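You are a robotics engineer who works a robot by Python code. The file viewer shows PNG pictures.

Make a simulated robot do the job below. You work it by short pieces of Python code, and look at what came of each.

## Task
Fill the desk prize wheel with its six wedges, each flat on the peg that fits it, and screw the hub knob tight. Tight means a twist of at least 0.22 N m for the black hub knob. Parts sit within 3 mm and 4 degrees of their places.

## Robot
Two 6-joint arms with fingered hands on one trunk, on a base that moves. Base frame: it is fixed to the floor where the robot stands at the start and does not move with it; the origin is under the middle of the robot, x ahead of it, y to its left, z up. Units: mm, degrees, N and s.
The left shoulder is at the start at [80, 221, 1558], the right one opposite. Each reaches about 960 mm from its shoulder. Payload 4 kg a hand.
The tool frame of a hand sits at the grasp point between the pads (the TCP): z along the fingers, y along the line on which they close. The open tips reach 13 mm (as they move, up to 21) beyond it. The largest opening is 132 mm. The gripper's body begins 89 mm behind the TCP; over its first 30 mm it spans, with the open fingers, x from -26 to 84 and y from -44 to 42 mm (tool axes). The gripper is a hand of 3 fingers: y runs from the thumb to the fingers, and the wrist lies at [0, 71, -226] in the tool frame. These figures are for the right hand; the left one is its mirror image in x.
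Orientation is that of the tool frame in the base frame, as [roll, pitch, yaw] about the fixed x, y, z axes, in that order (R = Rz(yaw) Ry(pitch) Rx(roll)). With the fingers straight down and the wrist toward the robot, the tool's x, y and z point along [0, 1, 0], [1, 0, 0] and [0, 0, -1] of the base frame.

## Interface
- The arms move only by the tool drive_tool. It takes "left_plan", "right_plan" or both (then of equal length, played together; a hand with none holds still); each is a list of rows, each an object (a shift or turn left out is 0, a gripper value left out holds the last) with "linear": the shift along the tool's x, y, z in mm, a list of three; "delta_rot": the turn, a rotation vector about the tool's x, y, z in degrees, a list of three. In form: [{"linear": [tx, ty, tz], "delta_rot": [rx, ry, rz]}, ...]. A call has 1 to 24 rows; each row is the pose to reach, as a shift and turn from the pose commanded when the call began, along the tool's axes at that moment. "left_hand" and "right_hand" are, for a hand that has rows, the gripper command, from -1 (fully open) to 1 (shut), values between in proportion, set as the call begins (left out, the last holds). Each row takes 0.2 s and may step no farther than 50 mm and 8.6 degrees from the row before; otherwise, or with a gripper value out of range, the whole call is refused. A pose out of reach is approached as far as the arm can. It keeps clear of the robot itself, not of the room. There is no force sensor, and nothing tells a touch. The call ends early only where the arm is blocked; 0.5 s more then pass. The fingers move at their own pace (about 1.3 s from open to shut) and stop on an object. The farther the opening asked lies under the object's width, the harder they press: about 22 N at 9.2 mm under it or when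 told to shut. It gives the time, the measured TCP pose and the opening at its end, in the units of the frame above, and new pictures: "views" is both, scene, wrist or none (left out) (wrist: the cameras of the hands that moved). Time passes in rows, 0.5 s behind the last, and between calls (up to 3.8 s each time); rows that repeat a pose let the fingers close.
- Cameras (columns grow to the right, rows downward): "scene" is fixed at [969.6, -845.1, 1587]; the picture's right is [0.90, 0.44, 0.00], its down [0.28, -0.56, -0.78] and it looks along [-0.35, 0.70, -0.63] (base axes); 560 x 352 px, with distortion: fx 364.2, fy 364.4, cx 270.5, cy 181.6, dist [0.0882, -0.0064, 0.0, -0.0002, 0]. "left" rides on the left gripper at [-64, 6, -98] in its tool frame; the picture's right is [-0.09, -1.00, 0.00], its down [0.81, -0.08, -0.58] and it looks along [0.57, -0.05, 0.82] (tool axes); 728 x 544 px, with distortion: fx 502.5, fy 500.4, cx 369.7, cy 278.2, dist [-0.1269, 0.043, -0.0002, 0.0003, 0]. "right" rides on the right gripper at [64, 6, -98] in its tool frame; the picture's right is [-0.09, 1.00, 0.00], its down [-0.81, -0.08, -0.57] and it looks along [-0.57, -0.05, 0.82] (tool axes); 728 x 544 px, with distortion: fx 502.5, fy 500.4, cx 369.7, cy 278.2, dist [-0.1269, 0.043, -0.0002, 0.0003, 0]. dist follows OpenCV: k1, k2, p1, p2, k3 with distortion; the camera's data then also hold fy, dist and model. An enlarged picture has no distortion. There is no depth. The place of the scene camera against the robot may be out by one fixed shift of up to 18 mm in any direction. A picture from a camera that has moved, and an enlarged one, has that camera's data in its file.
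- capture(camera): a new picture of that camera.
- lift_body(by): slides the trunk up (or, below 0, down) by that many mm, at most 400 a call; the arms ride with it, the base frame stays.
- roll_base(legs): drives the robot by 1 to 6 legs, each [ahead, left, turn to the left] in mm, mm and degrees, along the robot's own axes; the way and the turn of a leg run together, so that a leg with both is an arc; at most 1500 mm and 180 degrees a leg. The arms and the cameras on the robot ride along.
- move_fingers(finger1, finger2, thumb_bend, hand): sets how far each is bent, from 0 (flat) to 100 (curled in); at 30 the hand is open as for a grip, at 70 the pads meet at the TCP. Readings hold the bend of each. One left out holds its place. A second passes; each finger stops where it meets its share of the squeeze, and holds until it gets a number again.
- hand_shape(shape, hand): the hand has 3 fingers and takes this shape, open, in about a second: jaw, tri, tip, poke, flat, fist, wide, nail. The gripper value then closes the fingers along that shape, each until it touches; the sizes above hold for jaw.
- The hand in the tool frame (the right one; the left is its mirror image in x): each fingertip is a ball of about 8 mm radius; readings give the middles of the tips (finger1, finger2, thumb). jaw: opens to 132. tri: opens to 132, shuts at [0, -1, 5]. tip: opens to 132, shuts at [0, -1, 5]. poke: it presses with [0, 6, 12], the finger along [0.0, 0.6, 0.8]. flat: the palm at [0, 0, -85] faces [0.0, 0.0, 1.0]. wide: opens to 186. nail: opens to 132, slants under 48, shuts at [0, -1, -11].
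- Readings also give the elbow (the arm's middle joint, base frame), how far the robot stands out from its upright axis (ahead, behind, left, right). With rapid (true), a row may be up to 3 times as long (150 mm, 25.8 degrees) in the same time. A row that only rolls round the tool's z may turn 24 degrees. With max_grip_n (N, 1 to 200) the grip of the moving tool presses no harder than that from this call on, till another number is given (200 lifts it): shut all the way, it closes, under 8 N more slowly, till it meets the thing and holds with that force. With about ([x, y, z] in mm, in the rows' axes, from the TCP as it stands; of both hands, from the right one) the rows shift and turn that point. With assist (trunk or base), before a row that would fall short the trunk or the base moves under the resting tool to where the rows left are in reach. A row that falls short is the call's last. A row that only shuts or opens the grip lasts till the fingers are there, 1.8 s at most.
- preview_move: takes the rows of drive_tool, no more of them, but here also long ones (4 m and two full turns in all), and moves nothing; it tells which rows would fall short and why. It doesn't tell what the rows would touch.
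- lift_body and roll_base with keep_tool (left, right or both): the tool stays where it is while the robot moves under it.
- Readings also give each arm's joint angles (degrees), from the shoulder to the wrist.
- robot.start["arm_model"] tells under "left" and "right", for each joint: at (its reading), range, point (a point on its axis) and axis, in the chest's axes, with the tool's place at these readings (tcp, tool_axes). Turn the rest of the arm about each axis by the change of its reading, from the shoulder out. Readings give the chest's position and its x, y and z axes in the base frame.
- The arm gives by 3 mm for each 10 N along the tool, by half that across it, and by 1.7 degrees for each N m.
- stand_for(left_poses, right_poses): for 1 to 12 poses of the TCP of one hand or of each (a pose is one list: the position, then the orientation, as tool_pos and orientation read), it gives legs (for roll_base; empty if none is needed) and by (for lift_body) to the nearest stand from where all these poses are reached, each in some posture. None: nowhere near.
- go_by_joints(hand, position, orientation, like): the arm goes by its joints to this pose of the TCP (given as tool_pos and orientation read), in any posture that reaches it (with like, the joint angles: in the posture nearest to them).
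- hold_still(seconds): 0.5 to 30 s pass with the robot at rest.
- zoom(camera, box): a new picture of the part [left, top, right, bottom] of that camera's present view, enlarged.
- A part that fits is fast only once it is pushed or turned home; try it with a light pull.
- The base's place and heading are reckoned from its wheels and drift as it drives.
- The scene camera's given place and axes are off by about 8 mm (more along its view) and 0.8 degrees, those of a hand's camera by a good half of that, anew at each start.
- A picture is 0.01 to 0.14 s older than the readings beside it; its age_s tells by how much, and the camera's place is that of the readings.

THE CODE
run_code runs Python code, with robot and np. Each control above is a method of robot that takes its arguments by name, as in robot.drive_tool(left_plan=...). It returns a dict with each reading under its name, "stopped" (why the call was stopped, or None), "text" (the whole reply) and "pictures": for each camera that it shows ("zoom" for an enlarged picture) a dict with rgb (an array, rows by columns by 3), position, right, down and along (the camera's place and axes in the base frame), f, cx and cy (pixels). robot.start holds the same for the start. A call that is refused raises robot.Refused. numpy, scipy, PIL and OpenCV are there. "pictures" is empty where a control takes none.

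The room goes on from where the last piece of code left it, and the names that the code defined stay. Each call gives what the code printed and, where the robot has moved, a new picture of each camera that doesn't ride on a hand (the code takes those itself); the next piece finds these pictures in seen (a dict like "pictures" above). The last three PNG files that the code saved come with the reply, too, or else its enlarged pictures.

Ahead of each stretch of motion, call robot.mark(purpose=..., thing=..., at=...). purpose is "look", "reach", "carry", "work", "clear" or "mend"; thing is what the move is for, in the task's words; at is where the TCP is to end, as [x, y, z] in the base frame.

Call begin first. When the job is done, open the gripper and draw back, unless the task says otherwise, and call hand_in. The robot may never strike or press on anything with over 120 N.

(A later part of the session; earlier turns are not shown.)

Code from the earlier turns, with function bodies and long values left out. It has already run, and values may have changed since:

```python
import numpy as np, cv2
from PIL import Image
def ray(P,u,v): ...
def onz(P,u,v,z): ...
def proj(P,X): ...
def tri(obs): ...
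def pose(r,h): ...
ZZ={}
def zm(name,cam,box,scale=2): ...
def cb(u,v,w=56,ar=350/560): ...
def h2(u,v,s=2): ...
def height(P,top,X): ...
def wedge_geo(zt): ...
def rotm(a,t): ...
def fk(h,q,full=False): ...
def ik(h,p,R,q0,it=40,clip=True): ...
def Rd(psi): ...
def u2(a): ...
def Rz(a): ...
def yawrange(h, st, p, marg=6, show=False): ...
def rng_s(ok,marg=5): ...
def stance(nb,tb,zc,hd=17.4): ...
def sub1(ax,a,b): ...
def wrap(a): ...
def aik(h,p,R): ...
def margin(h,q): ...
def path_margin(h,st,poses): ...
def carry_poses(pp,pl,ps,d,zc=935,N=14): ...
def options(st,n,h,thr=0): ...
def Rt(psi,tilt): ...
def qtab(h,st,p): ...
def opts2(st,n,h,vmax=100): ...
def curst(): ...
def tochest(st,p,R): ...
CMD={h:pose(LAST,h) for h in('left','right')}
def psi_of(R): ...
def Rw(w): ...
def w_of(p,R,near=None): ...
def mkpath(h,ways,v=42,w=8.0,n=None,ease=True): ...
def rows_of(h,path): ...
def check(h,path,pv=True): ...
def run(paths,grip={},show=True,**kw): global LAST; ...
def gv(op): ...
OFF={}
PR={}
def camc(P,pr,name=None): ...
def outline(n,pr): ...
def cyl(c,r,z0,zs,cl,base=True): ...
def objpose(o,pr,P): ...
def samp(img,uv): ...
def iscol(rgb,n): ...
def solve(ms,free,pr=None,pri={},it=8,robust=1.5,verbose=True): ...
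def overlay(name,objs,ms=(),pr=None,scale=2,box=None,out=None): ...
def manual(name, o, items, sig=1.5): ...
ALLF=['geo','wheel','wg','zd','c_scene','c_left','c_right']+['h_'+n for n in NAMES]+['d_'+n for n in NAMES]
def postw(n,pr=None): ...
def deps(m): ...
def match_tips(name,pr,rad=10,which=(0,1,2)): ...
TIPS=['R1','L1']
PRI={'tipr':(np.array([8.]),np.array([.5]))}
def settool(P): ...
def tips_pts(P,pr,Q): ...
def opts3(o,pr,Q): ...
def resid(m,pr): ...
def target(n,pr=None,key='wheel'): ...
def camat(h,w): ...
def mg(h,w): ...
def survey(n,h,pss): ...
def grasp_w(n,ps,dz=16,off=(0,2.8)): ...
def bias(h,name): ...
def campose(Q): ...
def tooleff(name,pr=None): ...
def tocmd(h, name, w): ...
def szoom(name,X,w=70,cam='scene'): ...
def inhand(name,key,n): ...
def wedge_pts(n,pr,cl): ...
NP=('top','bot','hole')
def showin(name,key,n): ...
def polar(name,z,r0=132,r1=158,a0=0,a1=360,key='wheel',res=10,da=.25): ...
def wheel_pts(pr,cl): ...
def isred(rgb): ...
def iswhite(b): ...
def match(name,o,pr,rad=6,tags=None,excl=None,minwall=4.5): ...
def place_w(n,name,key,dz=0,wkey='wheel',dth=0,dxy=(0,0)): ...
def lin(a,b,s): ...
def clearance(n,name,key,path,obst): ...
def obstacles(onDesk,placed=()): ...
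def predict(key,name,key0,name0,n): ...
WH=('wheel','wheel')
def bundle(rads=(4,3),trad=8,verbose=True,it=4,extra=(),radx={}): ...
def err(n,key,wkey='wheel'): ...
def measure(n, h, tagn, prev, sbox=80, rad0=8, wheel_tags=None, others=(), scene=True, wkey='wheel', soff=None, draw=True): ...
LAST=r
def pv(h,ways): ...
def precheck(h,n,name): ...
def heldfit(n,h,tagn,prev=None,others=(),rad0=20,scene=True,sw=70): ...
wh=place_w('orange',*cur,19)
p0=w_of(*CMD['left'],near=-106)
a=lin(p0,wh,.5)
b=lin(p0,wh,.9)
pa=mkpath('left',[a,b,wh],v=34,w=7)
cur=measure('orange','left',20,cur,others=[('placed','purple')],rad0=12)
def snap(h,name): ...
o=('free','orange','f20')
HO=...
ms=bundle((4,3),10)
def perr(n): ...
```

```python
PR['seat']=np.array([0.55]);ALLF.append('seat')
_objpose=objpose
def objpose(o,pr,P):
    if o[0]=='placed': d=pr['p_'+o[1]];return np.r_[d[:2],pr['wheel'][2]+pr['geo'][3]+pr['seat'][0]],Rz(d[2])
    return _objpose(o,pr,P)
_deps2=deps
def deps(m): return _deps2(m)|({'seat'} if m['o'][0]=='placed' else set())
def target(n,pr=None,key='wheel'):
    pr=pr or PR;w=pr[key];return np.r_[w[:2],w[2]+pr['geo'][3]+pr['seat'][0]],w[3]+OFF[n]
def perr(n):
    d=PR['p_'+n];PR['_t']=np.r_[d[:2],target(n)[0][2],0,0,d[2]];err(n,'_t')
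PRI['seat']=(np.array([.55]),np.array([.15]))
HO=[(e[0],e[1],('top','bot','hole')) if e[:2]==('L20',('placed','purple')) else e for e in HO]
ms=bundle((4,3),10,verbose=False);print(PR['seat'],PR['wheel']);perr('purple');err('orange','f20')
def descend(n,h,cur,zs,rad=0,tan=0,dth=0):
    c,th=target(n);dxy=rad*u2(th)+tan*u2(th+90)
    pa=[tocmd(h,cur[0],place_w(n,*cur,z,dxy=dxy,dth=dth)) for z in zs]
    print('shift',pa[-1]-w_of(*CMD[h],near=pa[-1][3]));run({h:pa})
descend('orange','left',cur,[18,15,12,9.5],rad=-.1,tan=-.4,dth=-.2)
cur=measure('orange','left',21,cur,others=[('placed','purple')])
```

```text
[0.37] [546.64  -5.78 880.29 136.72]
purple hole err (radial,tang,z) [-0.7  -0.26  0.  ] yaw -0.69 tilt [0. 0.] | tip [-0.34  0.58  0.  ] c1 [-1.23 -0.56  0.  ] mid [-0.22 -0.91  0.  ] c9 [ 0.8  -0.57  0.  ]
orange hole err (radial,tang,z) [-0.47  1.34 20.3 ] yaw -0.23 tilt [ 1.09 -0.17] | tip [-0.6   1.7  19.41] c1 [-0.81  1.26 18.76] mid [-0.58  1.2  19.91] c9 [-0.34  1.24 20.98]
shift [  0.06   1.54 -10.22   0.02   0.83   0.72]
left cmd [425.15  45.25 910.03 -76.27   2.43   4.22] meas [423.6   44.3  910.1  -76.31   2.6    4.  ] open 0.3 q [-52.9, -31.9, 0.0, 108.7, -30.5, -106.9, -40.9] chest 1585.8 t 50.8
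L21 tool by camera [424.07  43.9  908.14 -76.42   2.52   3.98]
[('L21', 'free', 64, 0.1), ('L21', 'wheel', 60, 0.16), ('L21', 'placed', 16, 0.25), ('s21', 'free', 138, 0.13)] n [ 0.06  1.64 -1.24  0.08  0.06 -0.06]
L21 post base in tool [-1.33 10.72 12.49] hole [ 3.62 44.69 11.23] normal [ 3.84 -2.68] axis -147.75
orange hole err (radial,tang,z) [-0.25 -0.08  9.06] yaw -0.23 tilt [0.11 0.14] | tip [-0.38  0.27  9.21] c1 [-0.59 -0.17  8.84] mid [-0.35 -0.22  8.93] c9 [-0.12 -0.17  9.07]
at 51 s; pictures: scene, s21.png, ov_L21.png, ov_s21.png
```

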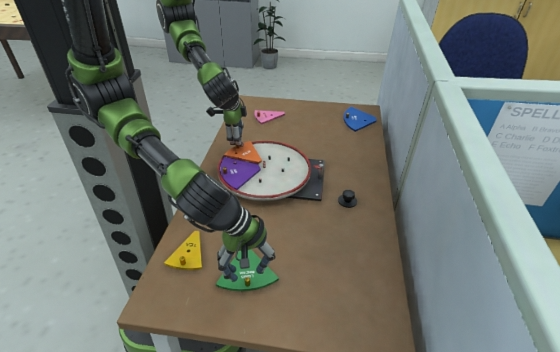

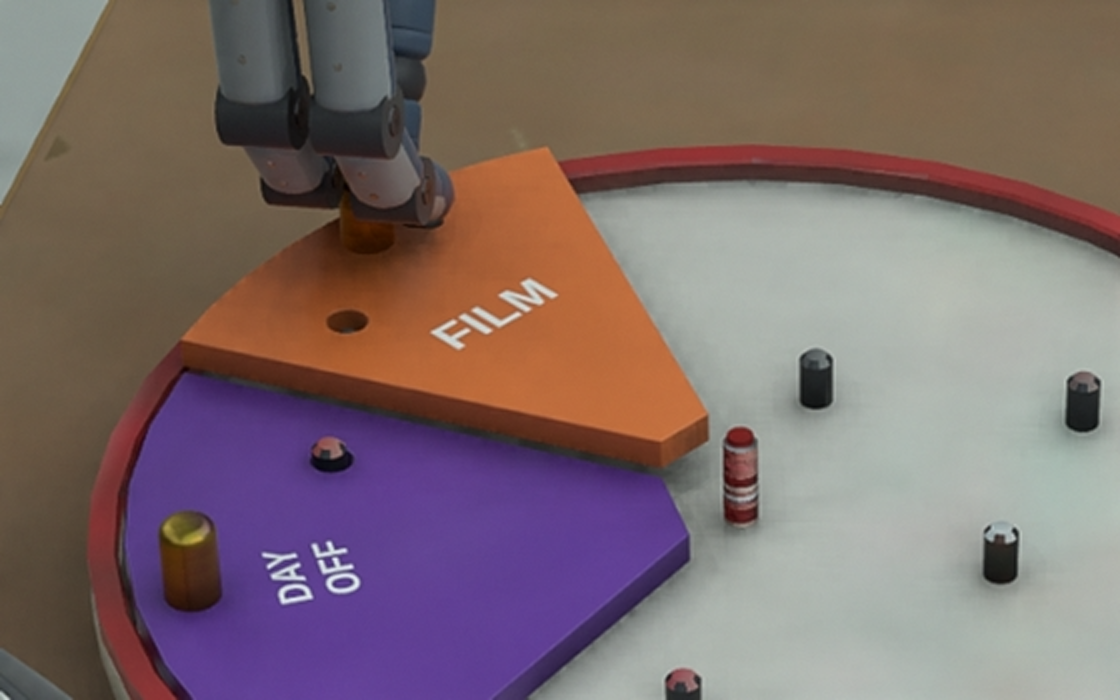

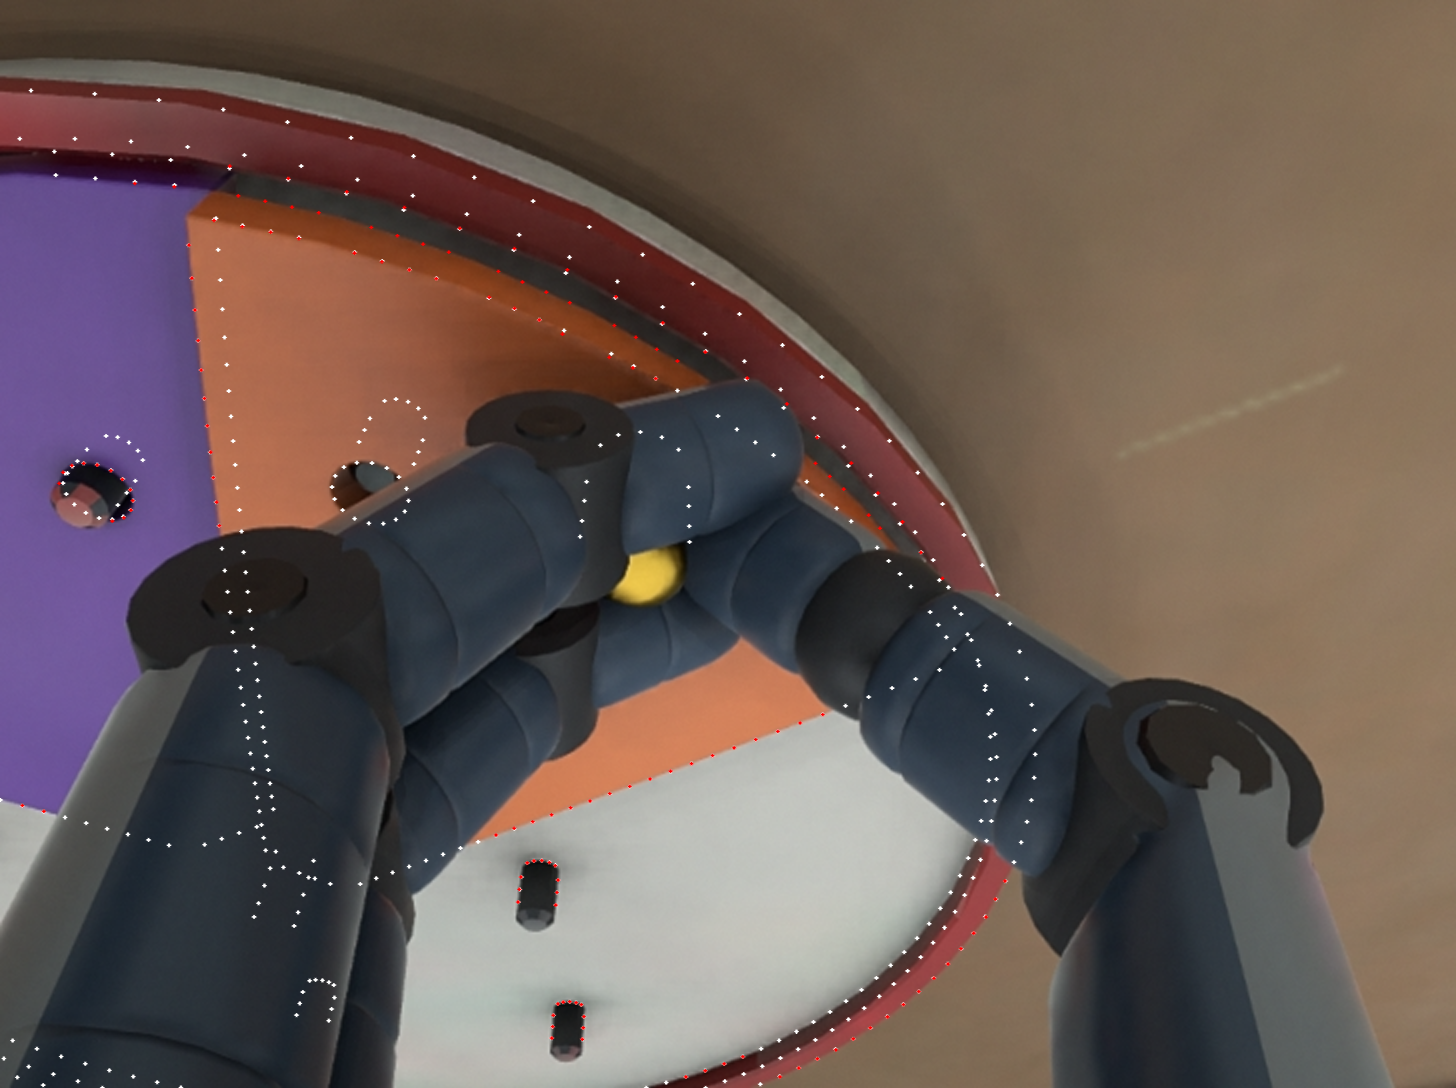

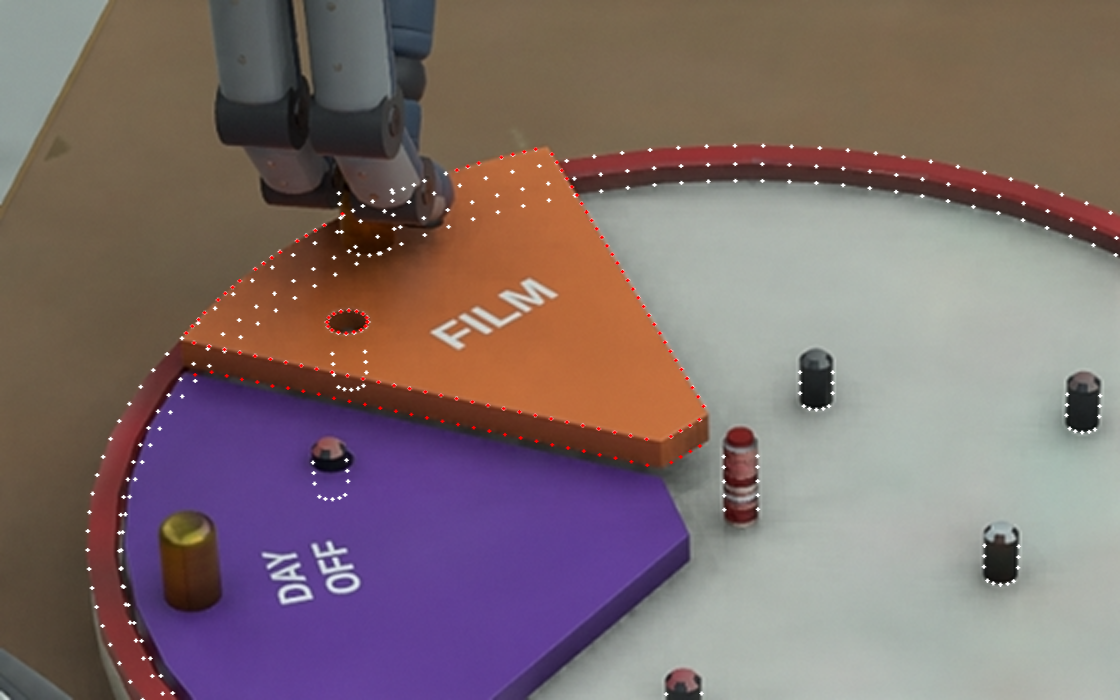

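```python
descend('orange','left',cur,[7.8,5,2,-0.6],rad=-.1,tan=-.45,dth=-.2)
cur=measure('orange','left',22,cur,others=[('placed','purple')])
```

```text
shift [-0.03  0.35 -9.53  0.02  0.17 -0.06]
left cmd [425.13  45.6  900.5  -76.25   2.6    4.16] meas [423.4   44.9  901.6  -76.32   2.4    4.  ] open 0.3 q [-52.7, -31.6, 0.0, 106.9, -30.4, -105.5, -40.4] chest 1585.8 t 51.9
L22 tool by camera [424.14  45.44 900.64 -76.48   2.46   3.99]
[('L22', 'free', 46, 0.13), ('L22', 'wheel', 48, 0.13), ('L22', 'placed', 17, 0.61), ('s22', 'free', 74, 0.15)] n [-0.11  0.48 -0.5   0.16 -0.03 -0.02]
L22 post base in tool [-1.46 10.75 12.42] hole [ 3.51 44.71 11.07] normal [ 3.76 -2.82] axis -147.8
orange hole err (radial,tang,z) [ 0.62 -0.81  0.37] yaw -0.35 tilt [0.31 0.28] | tip [ 0.42 -0.28  0.61] c1 [ 0.1  -0.94 -0.2 ] mid [ 0.46 -1.02  0.05] c9 [ 0.81 -0.94  0.43]
at 52 s; pictures: scene, s22.png, ov_L22.png, ov_s22.png
```

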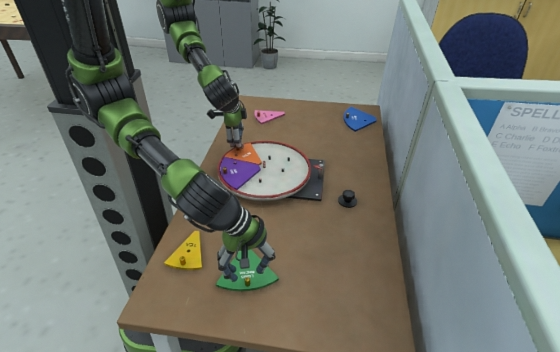

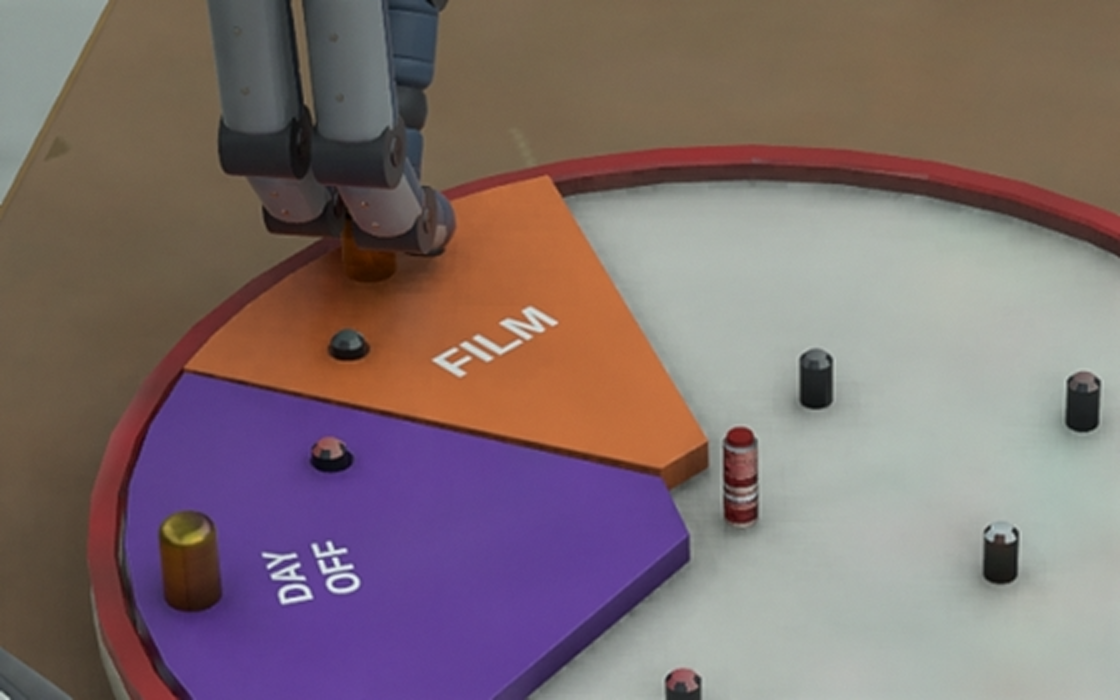

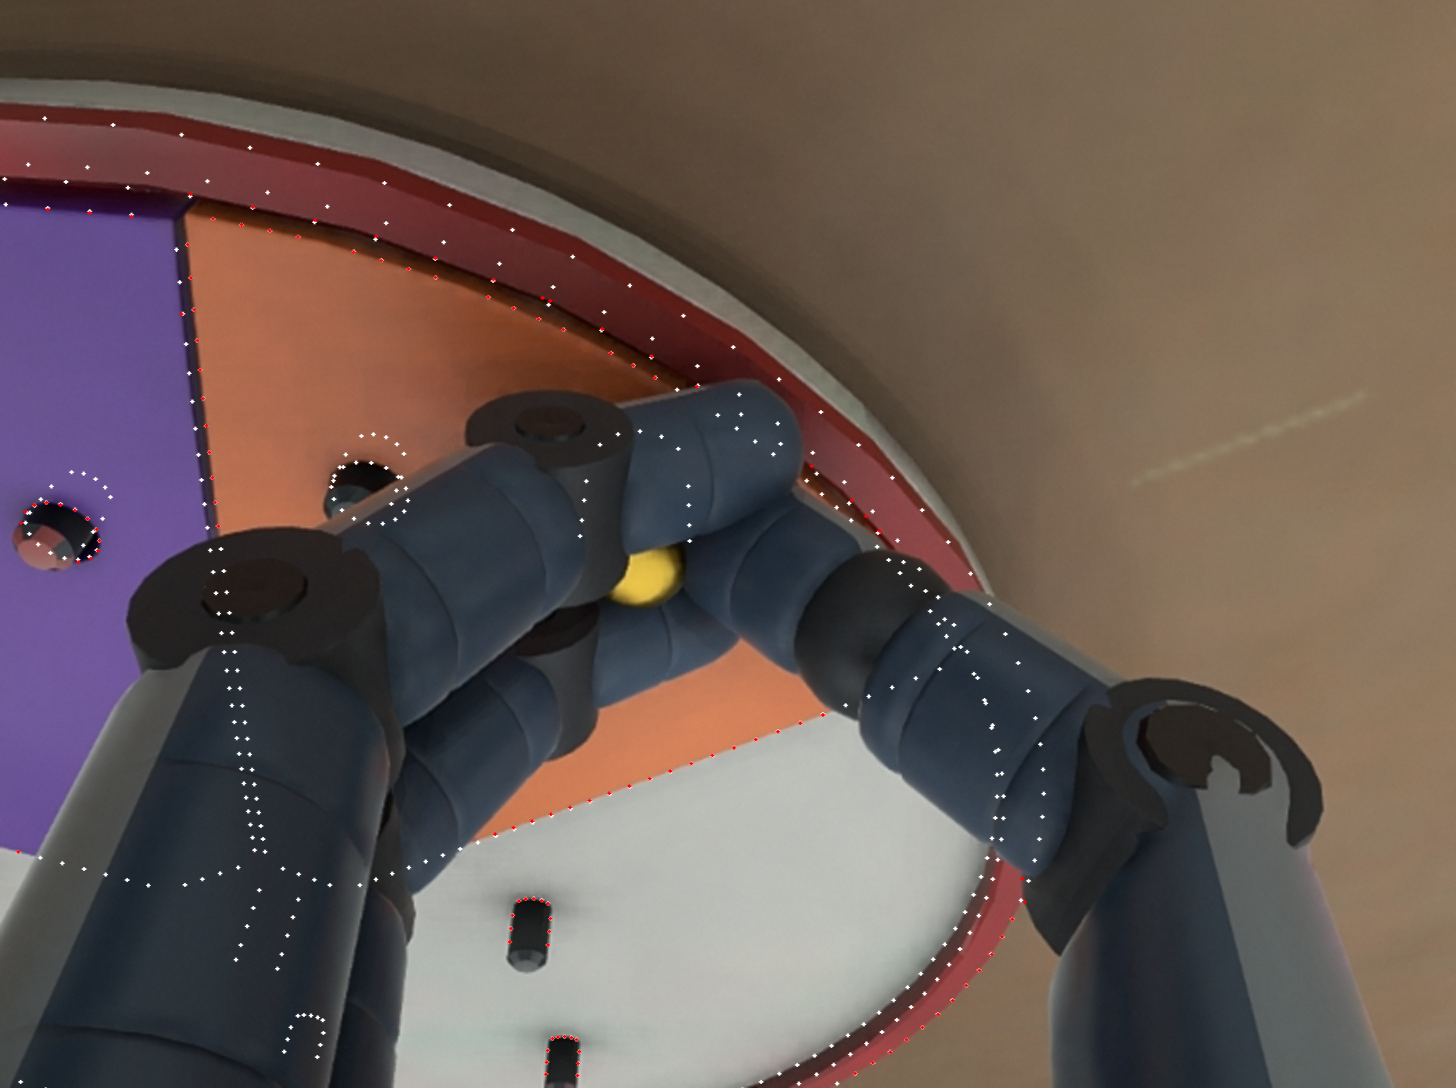

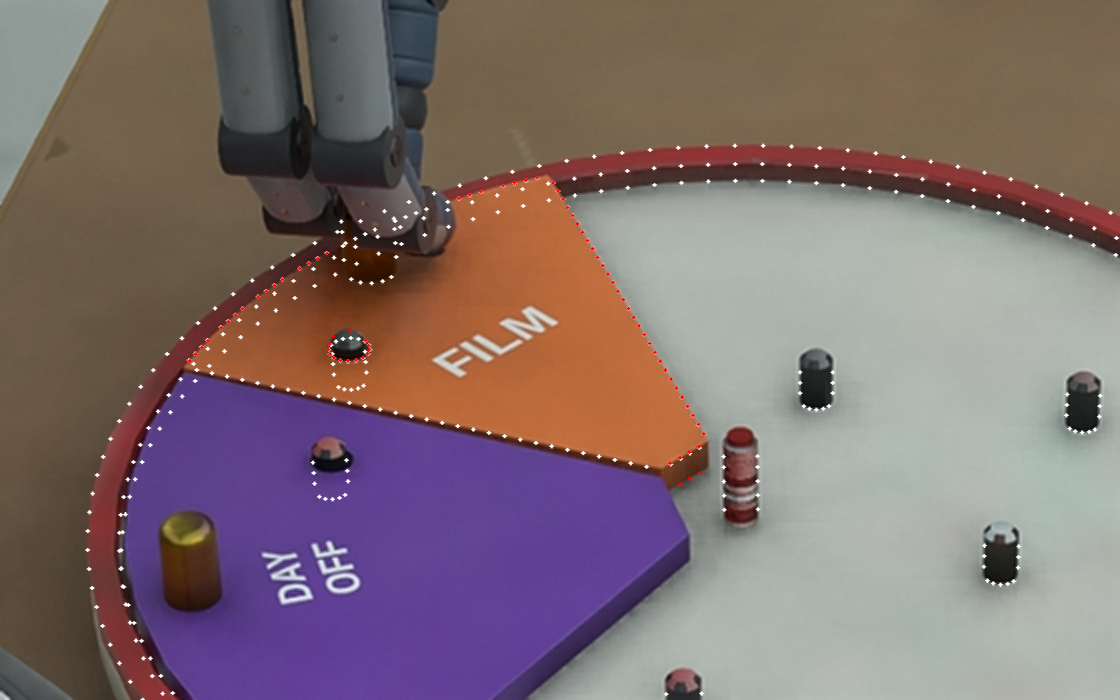

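```python
w=w_of(*CMD['left']);robot.mark(purpose='clear',thing='orange wedge',at=[float(w[0]),float(w[1]),float(w[2]+40)])
r=robot.move_fingers(finger1=48,thumb_bend=56,hand='left');LAST=r;print(r['stopped'],r['left_bend'],r['left_fingertips'])
cur=measure('orange','left',23,cur,others=[('placed','purple')],rad0=14,draw=False)
```

```text
None [70.0, 71.0, 57.0] [[-11.9, 7.5, 3.7], [12.4, 6.3, 5.2], [0.1, -32.6, 4.7]]
L23 tool by camera [423.2   46.25 901.29 -76.54   2.41   3.87]
[('L23', 'free', 62, 0.08), ('L23', 'wheel', 63, 0.15), ('L23', 'placed', 10, 1.23), ('s23', 'free', 74, 0.14)] n [-0.39  0.58 -0.48  0.11  0.09 -0.14]
L23 post base in tool [-1.16 13.84 12.93] hole [ 5.   47.61 11.87] normal [ 3.84 -2.5 ] axis -149.82
orange hole err (radial,tang,z) [-1.29  0.24  0.32] yaw 1.80 tilt [ 0.14 -0.  ] | tip [-0.19 -2.47  0.23] c1 [1.36 0.98 0.11] mid [-0.48  1.35  0.26] c9 [-2.31  0.92  0.4 ]
at 53 s; pictures: scene, L23.png, s23.png
```

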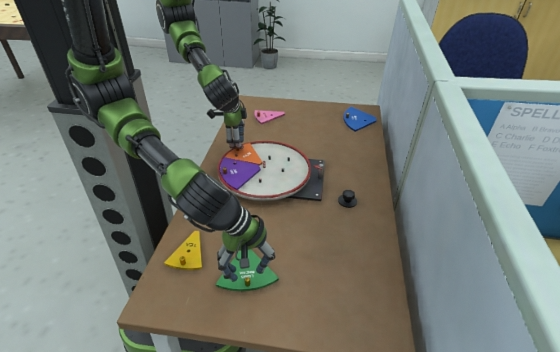

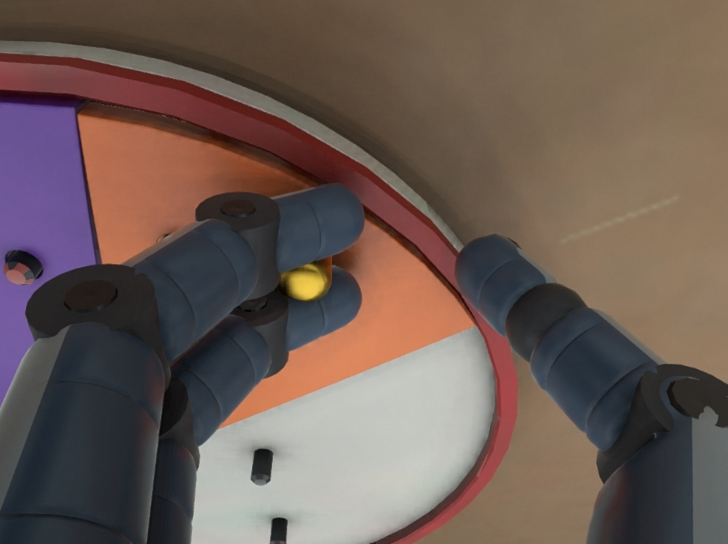

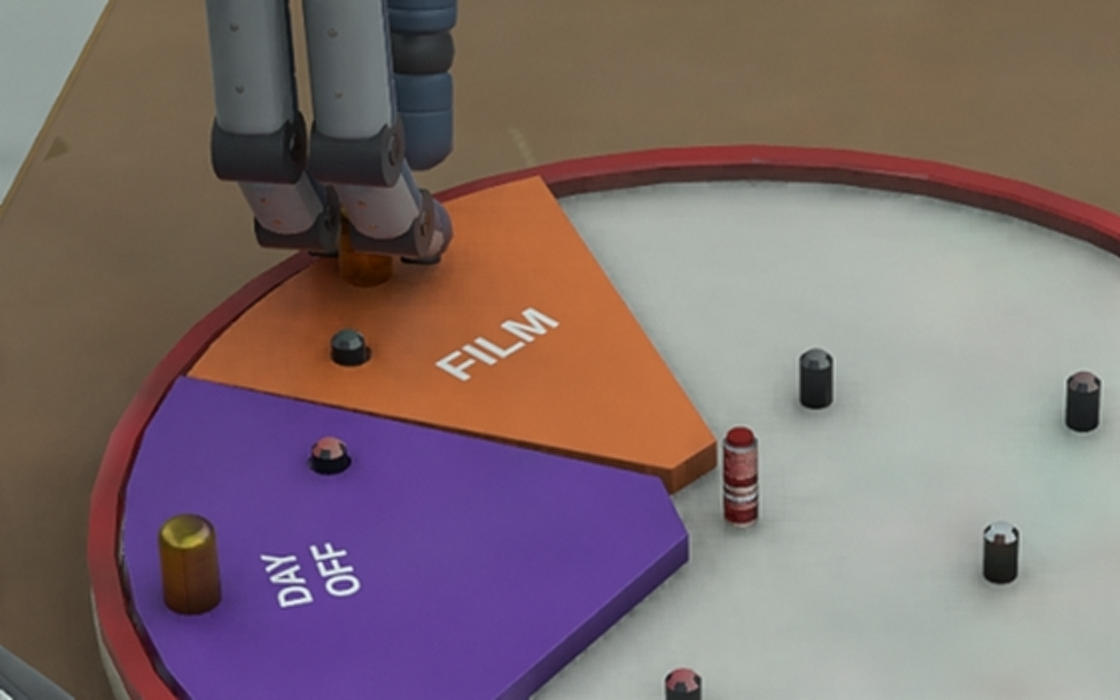

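```python
def refit_placed(names,pics,rads=(6,4,3)):
    for n in names:
        for rad in rads:
            ms=[match(p,('placed',n),PR,rad,('top','post')) for p in pics]
            for m in ms:m['sig']*=max(rad/3,1)
            solve(ms,['p_'+n],verbose=False)
        print([(m['name'],len(m['uv'])) for m in ms],end=' ');perr(n)
HO=[e for e in HO if e[1][0]!='placed']
refit_placed(['purple'],['s23','L23'])
robot.mark(purpose='mend',thing='orange wedge',at=[float(x) for x in w[:3]])
p,R=tooleff(cur[0]);t,Rq=objpose(('free','orange',cur[1]),PR,None);post=t+Rq@[127.1,0,0]
pc,Rc=CMD['left'];D=Rz(-2.0);c,th=target('orange')
w1=w_of(pc+(D-np.eye(3))@(p-post)+np.r_[0.3*u2(th)-0.4*u2(th+90),0],D@Rc,near=-76)
run({'left':[w1,w1]})
cur=measure('orange','left',24,cur,others=[('placed','purple')],rad0=10,draw=False);refit_placed(['purple'],['s24','L24'])
```

```text
[('s23', 76), ('L23', 3)] purple hole err (radial,tang,z) [-0.14 -0.01  0.  ] yaw -0.20 tilt [0. 0.] | tip [-0.04  0.24  0.  ] c1 [-0.3 -0.1  0. ] mid [ 0.  -0.2  0. ] c9 [ 0.3 -0.1  0. ]
left cmd [425.42  46.17 900.5  -78.25   2.6    4.16] meas [423.5   46.5  902.4  -78.31   2.5    4.  ] open 27.8 q [-53.1, -32.0, 0.0, 107.2, -31.1, -104.9, -41.6] chest 1585.8 t 53.7
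L24 tool by camera [424.6   46.07 901.41 -78.22   2.56   3.95]
[('L24', 'free', 71, 0.2), ('L24', 'wheel', 62, 0.16), ('L24', 'placed', 10, 1.44), ('s24', 'free', 75, 0.13)] n [ 0.54  0.18 -1.3   0.31  0.02 -0.08]
L24 post base in tool [-0.9  14.27 13.15] hole [ 6.25 47.85 12.09] normal [ 3.58 -2.56] axis -151.51
orange hole err (radial,tang,z) [-1.3   0.46  0.34] yaw 1.72 tilt [0.03 0.09] | tip [-0.24 -2.14  0.46] c1 [1.24 1.16 0.26] mid [-0.53  1.52  0.27] c9 [-2.28  1.11  0.32]
[('s24', 76), ('L24', 3)] purple hole err (radial,tang,z) [-0.12  0.03  0.  ] yaw -0.19 tilt [0. 0.] | tip [-0.02  0.26  0.  ] c1 [-0.27 -0.06  0.  ] mid [ 0.02 -0.15  0.  ] c9 [ 0.3  -0.06  0.  ]
at 54 s; pictures: scene, L24.png, s24.png
```

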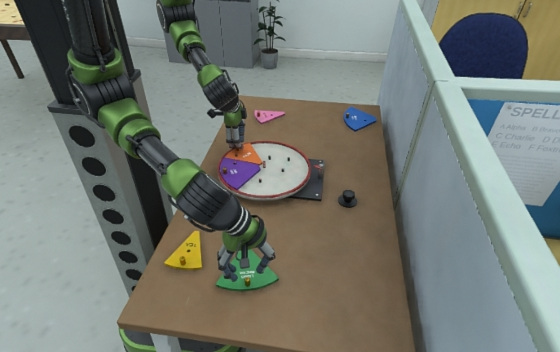

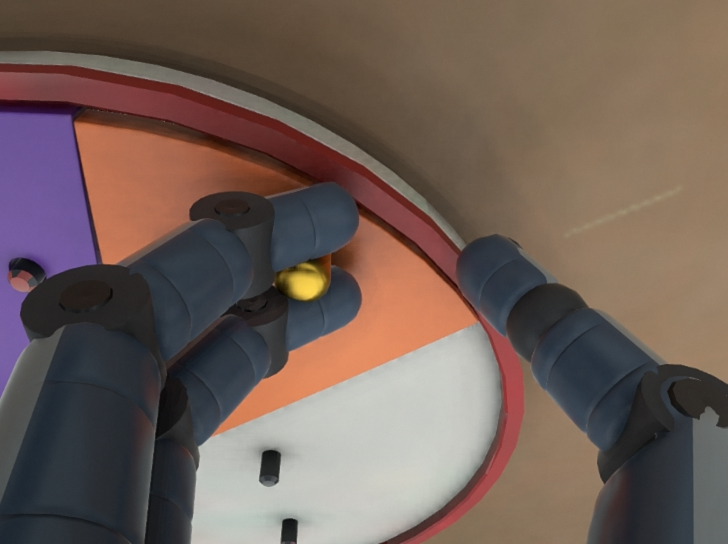

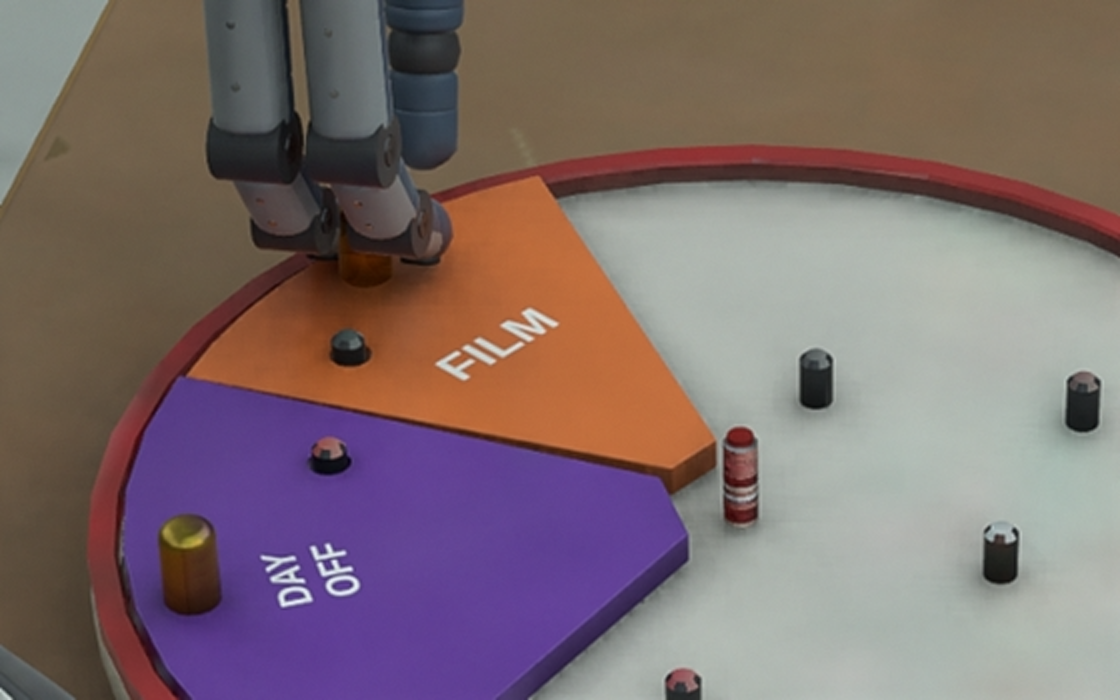

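```python
print(LAST['left_bend'])
r=robot.move_fingers(finger1=LAST['left_bend'][0],finger2=48,hand='left');LAST=r;print(r['stopped'],r['left_bend'],r['left_fingertips'])
cur=measure('orange','left',25,cur,others=[('placed','purple')],rad0=16,draw=False);refit_placed(['purple'],['s25'])
```

```text
[70.0, 71.0, 57.0]
None [70.0, 60.0, 57.0] [[-13.0, 8.3, 3.4], [11.8, 24.8, 5.3], [0.1, -32.6, 4.7]]
L25 tool by camera [424.7   45.95 901.71 -78.13   2.36   4.31]
[('L25', 'free', 65, 0.12), ('L25', 'wheel', 74, 0.17), ('L25', 'placed', 18, 0.93), ('s25', 'free', 74, 0.15)] n [ 0.48 -0.62 -0.05  0.02 -0.01  0.18]
L25 post base in tool [-0.15 13.33 12.63] hole [ 5.49 47.2  11.6 ] normal [ 4.34 -2.47] axis -148.91
orange hole err (radial,tang,z) [-1.02  0.09  0.09] yaw -1.00 tilt [ 0.04 -0.07] | tip [-1.59  1.6  -0.03] c1 [-2.49 -0.29  0.06] mid [-1.48 -0.52  0.11] c9 [-0.46 -0.3   0.14]
[('s25', 76)] purple hole err (radial,tang,z) [-0.42 -0.52  0.  ] yaw -0.86 tilt [0. 0.] | tip [0.02 0.52 0.  ] c1 [-1.09 -0.9   0.  ] mid [ 0.17 -1.33  0.  ] c9 [ 1.44 -0.91  0.  ]
at 55 s; pictures: scene, L25.png, s25.png
```

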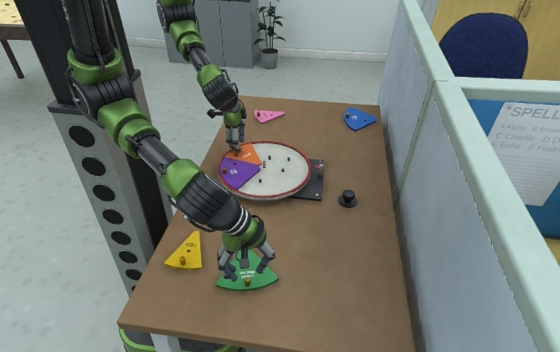

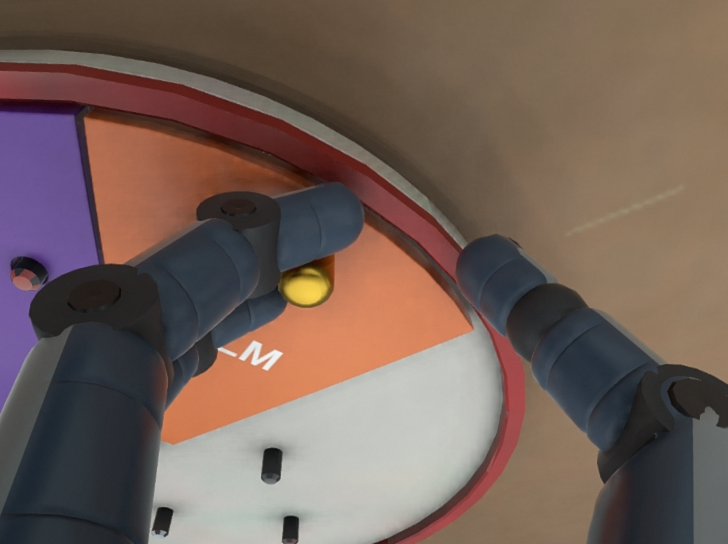

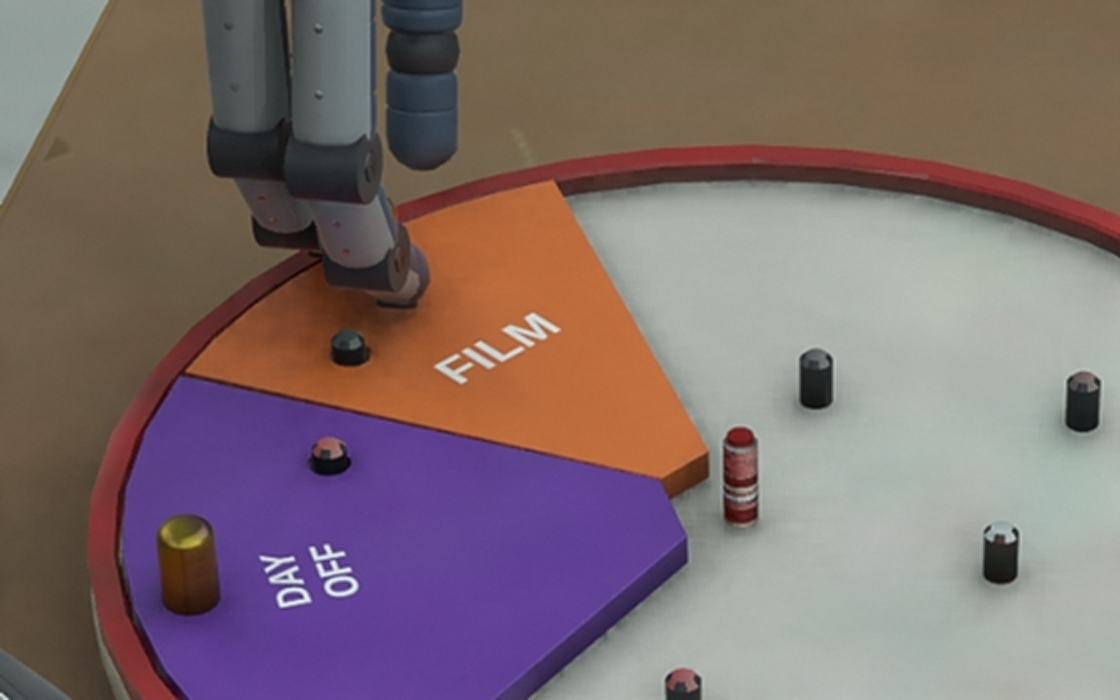

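```python
PR['p_orange']=np.r_[PR['f25'][:2],PR['f25'][5]]
w=w_of(*CMD['left']);w1=w.copy();w1[:3]+=CMD['left'][1]@np.array([-2.8,1.0,0])
g=grasp_w('blue',-88,50)
robot.mark(purpose='clear',thing='orange wedge',at=[float(x) for x in g[:3]])
run({'left':[w1]})
up=w1.copy();up[2]+=28;up[4:]*=.5
pa=mkpath('left',[up,np.r_[w1[0]+70,w1[1]+110,945,-82,0,0],g],v=42);check('left',pa)
```

```text
left cmd [422.89  44.63 900.25 -78.25   2.6    4.16] meas [421.9   46.   904.   -78.01   2.3    4.4 ] open 27.6 q [-53.9, -32.3, 0.0, 107.8, -30.8, -105.1, -40.5] chest 1585.7 t 56.0
left 14 rows; margins [8, 13, 20, 26, 30, 34, 37, 40, 43, 46, 49, 53, 54, 45]
 q end [  23.47   25.98   47.69  -38.75  -52.79 -111.04]
every row is in reach
left fingertips at the last pose, as now bent (base frame): [[667.0, 456.0, 904.0], [692.0, 426.0, 904.0], [678.0, 496.0, 904.0]]
at 56 s; pictures: scene
```

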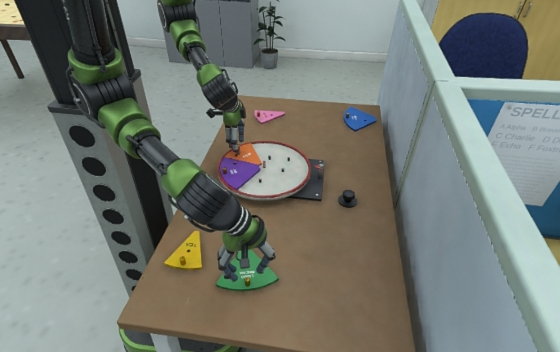

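```python
print(LAST['left_fingertips'])
cur=measure('orange','left',26,cur,others=[('placed','purple')],rad0=16,draw=False)
```

```text
[[-12.0, 8.9, 6.5], [12.3, 36.6, 6.0], [0.1, -32.6, 4.7]]
L26 tool by camera [422.65  45.25 902.32 -77.96   2.35   4.32]
[('L26', 'free', 61, 0.15), ('L26', 'wheel', 72, 0.36), ('L26', 'placed', 20, 1.16), ('s26', 'free', 73, 0.18)] n [ 1.04 -0.12  0.93 -0.2  -0.13  0.23]
L26 post base in tool [ 0.57 13.04 13.09] hole [ 5.98 46.95 12.12] normal [ 4.55 -2.37] axis -148.51
orange hole err (radial,tang,z) [-0.62 -0.18  0.17] yaw -1.33 tilt [-0.01 -0.06] | tip [-1.38  1.84  0.08] c1 [-2.59 -0.68  0.21] mid [-1.24 -0.99  0.21] c9 [ 0.12 -0.71  0.18]
at 56 s; pictures: L26.png, s26.png
```

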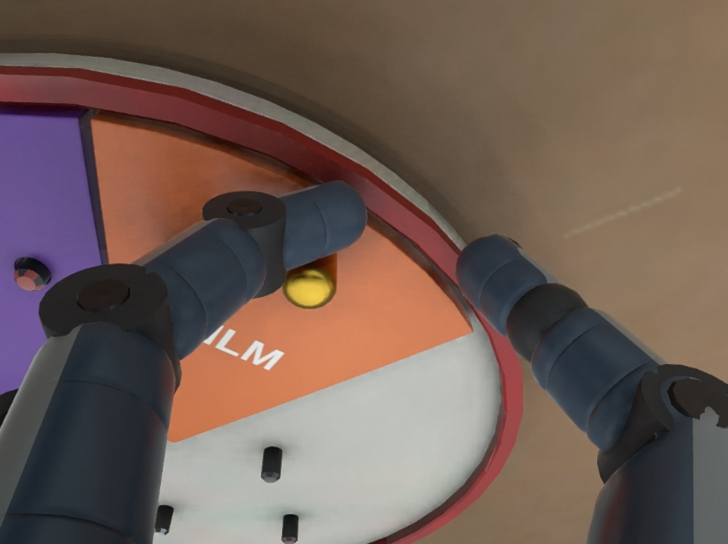

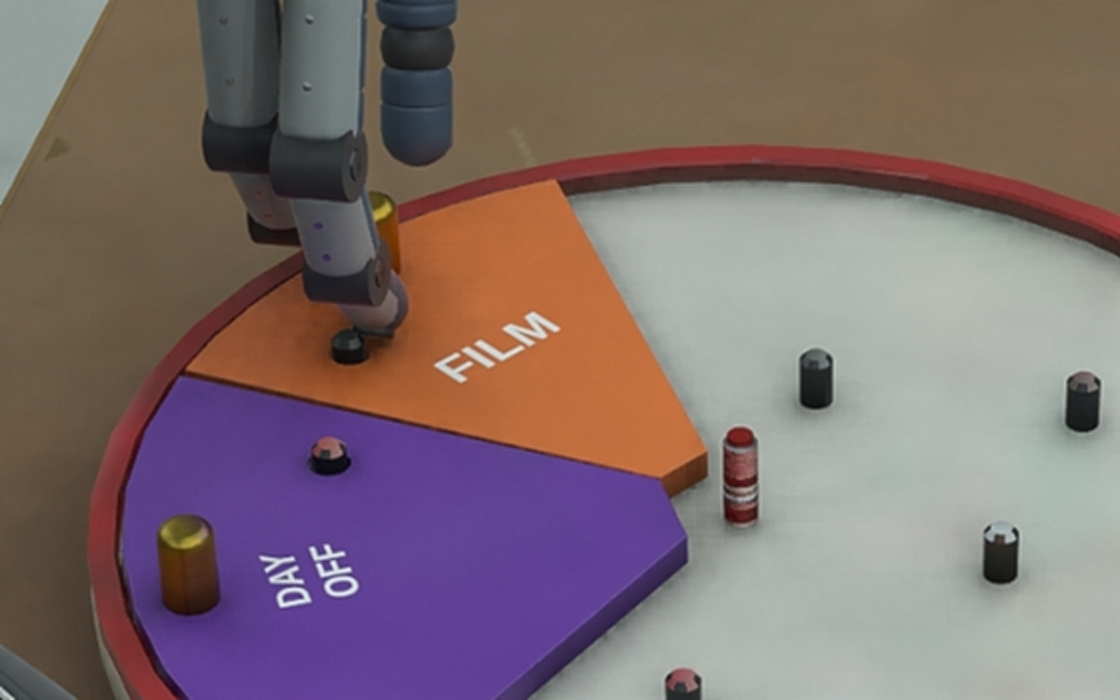

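```python
w1=w_of(*CMD['left'],near=-78);a=w1.copy();a[2]+=1.5
run({'left':[a]+pa},grip={'left':gv(42)})
snap('left','L27');szoom('s27',np.r_[PR['wheel'][:3]],100)
PR['p_orange']=np.r_[PR['f26'][:2],PR['f26'][5]]
refit_placed(['purple','orange'],['s27'])
overlay('s27',[WH,('placed','purple'),('placed','orange')])
```

```text
left cmd [680.07 463.73 908.09 -88.     0.     0.  ] meas [680.8 464.  907.8 -88.    0.   -0.2] open 42.8 q [23.6, 24.9, 0.0, 49.7, -38.4, -53.3, -111.9] chest 1585.5 t 59.9
L27 tool by camera [679.85 463.92 906.53 -87.95   0.15  -0.17]
[('s27', 89)] purple hole err (radial,tang,z) [0.09 0.24 0.  ] yaw -0.13 tilt [0. 0.] | tip [0.16 0.41 0.  ] c1 [-0.01  0.19  0.  ] mid [0.18 0.12 0.  ] c9 [0.38 0.19 0.  ]
[('s27', 62)] orange hole err (radial,tang,z) [-0.51 -0.19  0.  ] yaw -1.30 tilt [0. 0.] | tip [-1.25  1.8   0.  ] c1 [-2.44 -0.67  0.  ] mid [-1.11 -0.98  0.  ] c9 [ 0.22 -0.71  0.  ]
at 60 s; pictures: scene, L27.png, s27.png, ov_s27.png
```

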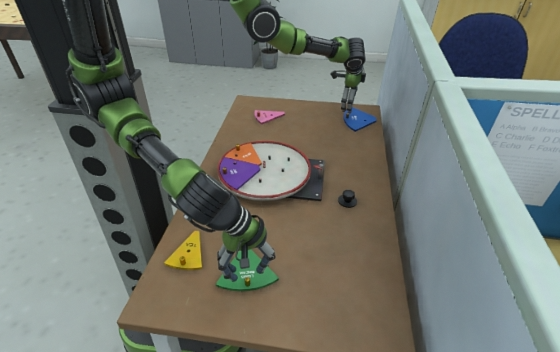

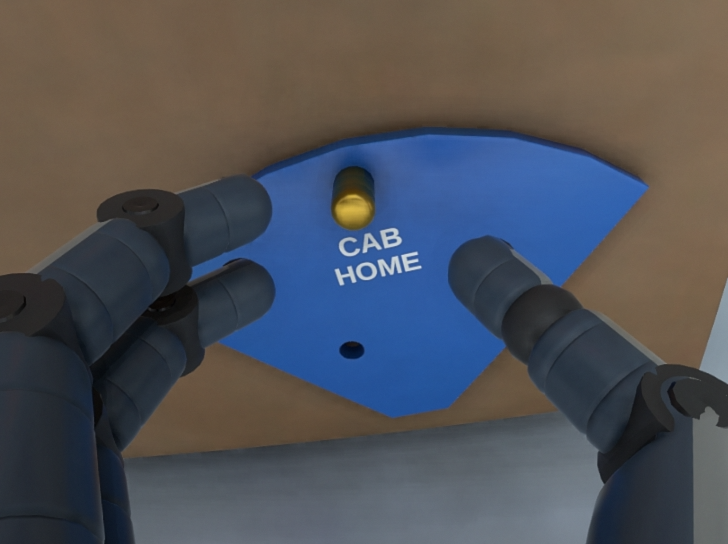

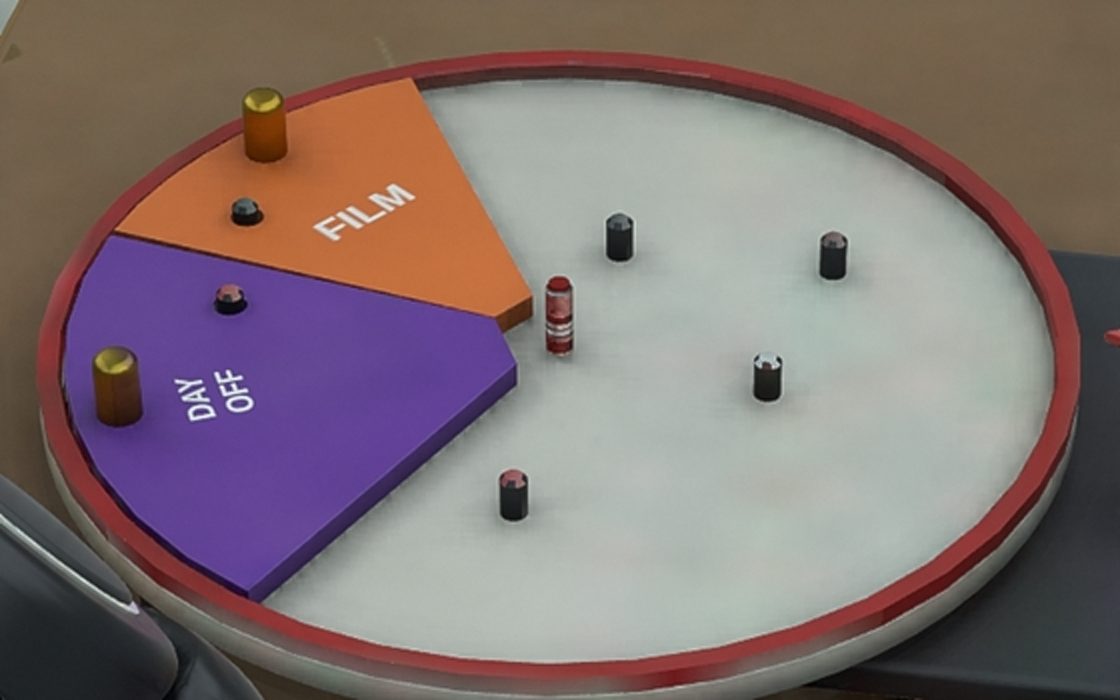

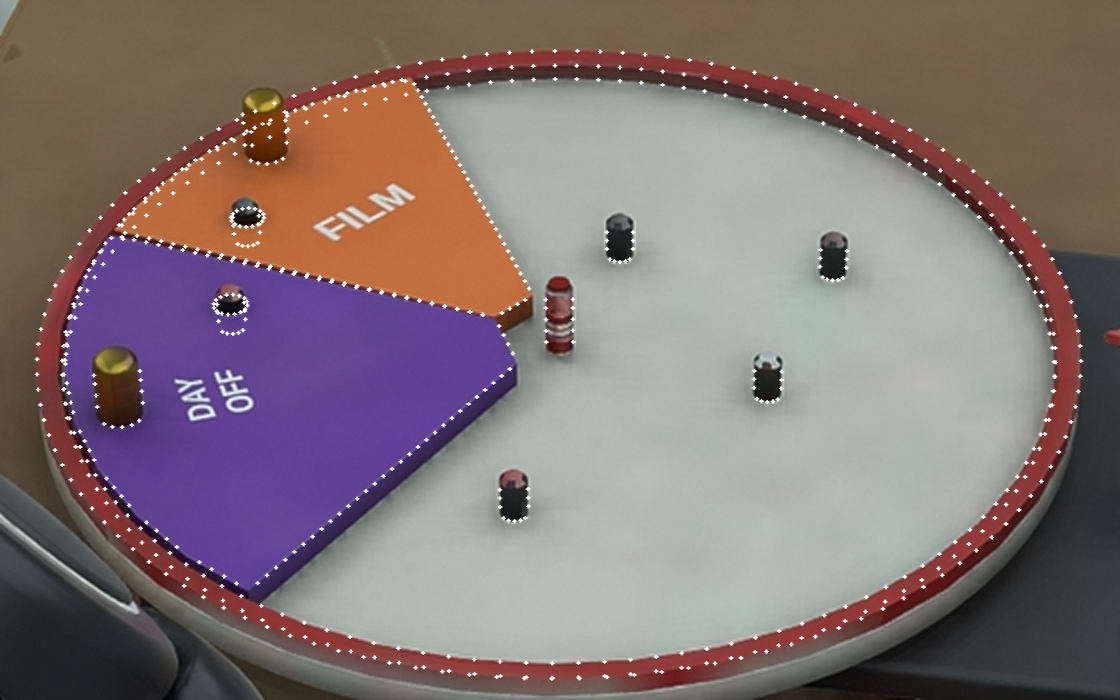

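```python
precheck('right','green','R28')
w2=tocmd('right','R28',grasp_w('green',-148,17,off=(0,5.5)));print(w2)
robot.mark(purpose='reach',thing='green wedge',at=[float(x) for x in w2[:3]])
pa=mkpath('right',[w2],v=13,w=5)
run({'right':pa});precheck('right','green','R29')
```

```text
R28 tool by camera [ 702.18 -400.39  909.07 -144.93   -0.     -0.06]
111 post base in tool [ 0.6  -1.77 50.34] n [ 0.47  0.28  1.06 -0.07 -0.    0.1 ] [[12.3, 28.2, 6.3], [-12.5, 29.6, 4.9], [0.1, -30.1, 4.3]]
[ 711.22 -394.57  875.   -147.98    0.05    0.13]
right cmd [ 711.22 -394.57  875.   -147.98    0.05    0.13] meas [ 708.6 -394.3  876.4 -148.    -0.1    0.1] open 41.5 q [34.9, -21.0, 0.0, 96.9, 37.2, -53.4, 114.2] chest 1586.3 t 61.2
R29 tool by camera [ 709.04 -395.58  874.93 -148.04   -0.      0.25]
101 post base in tool [ 0.21  5.94 17.17] n [ 1.2   0.41 -0.1  -0.02 -0.03  0.05] [[12.3, 28.2, 6.3], [-12.5, 29.6, 4.9], [0.1, -30.1, 4.3]]
at 61 s; pictures: scene, ov_R28.png, R29.png, ov_R29.png
```

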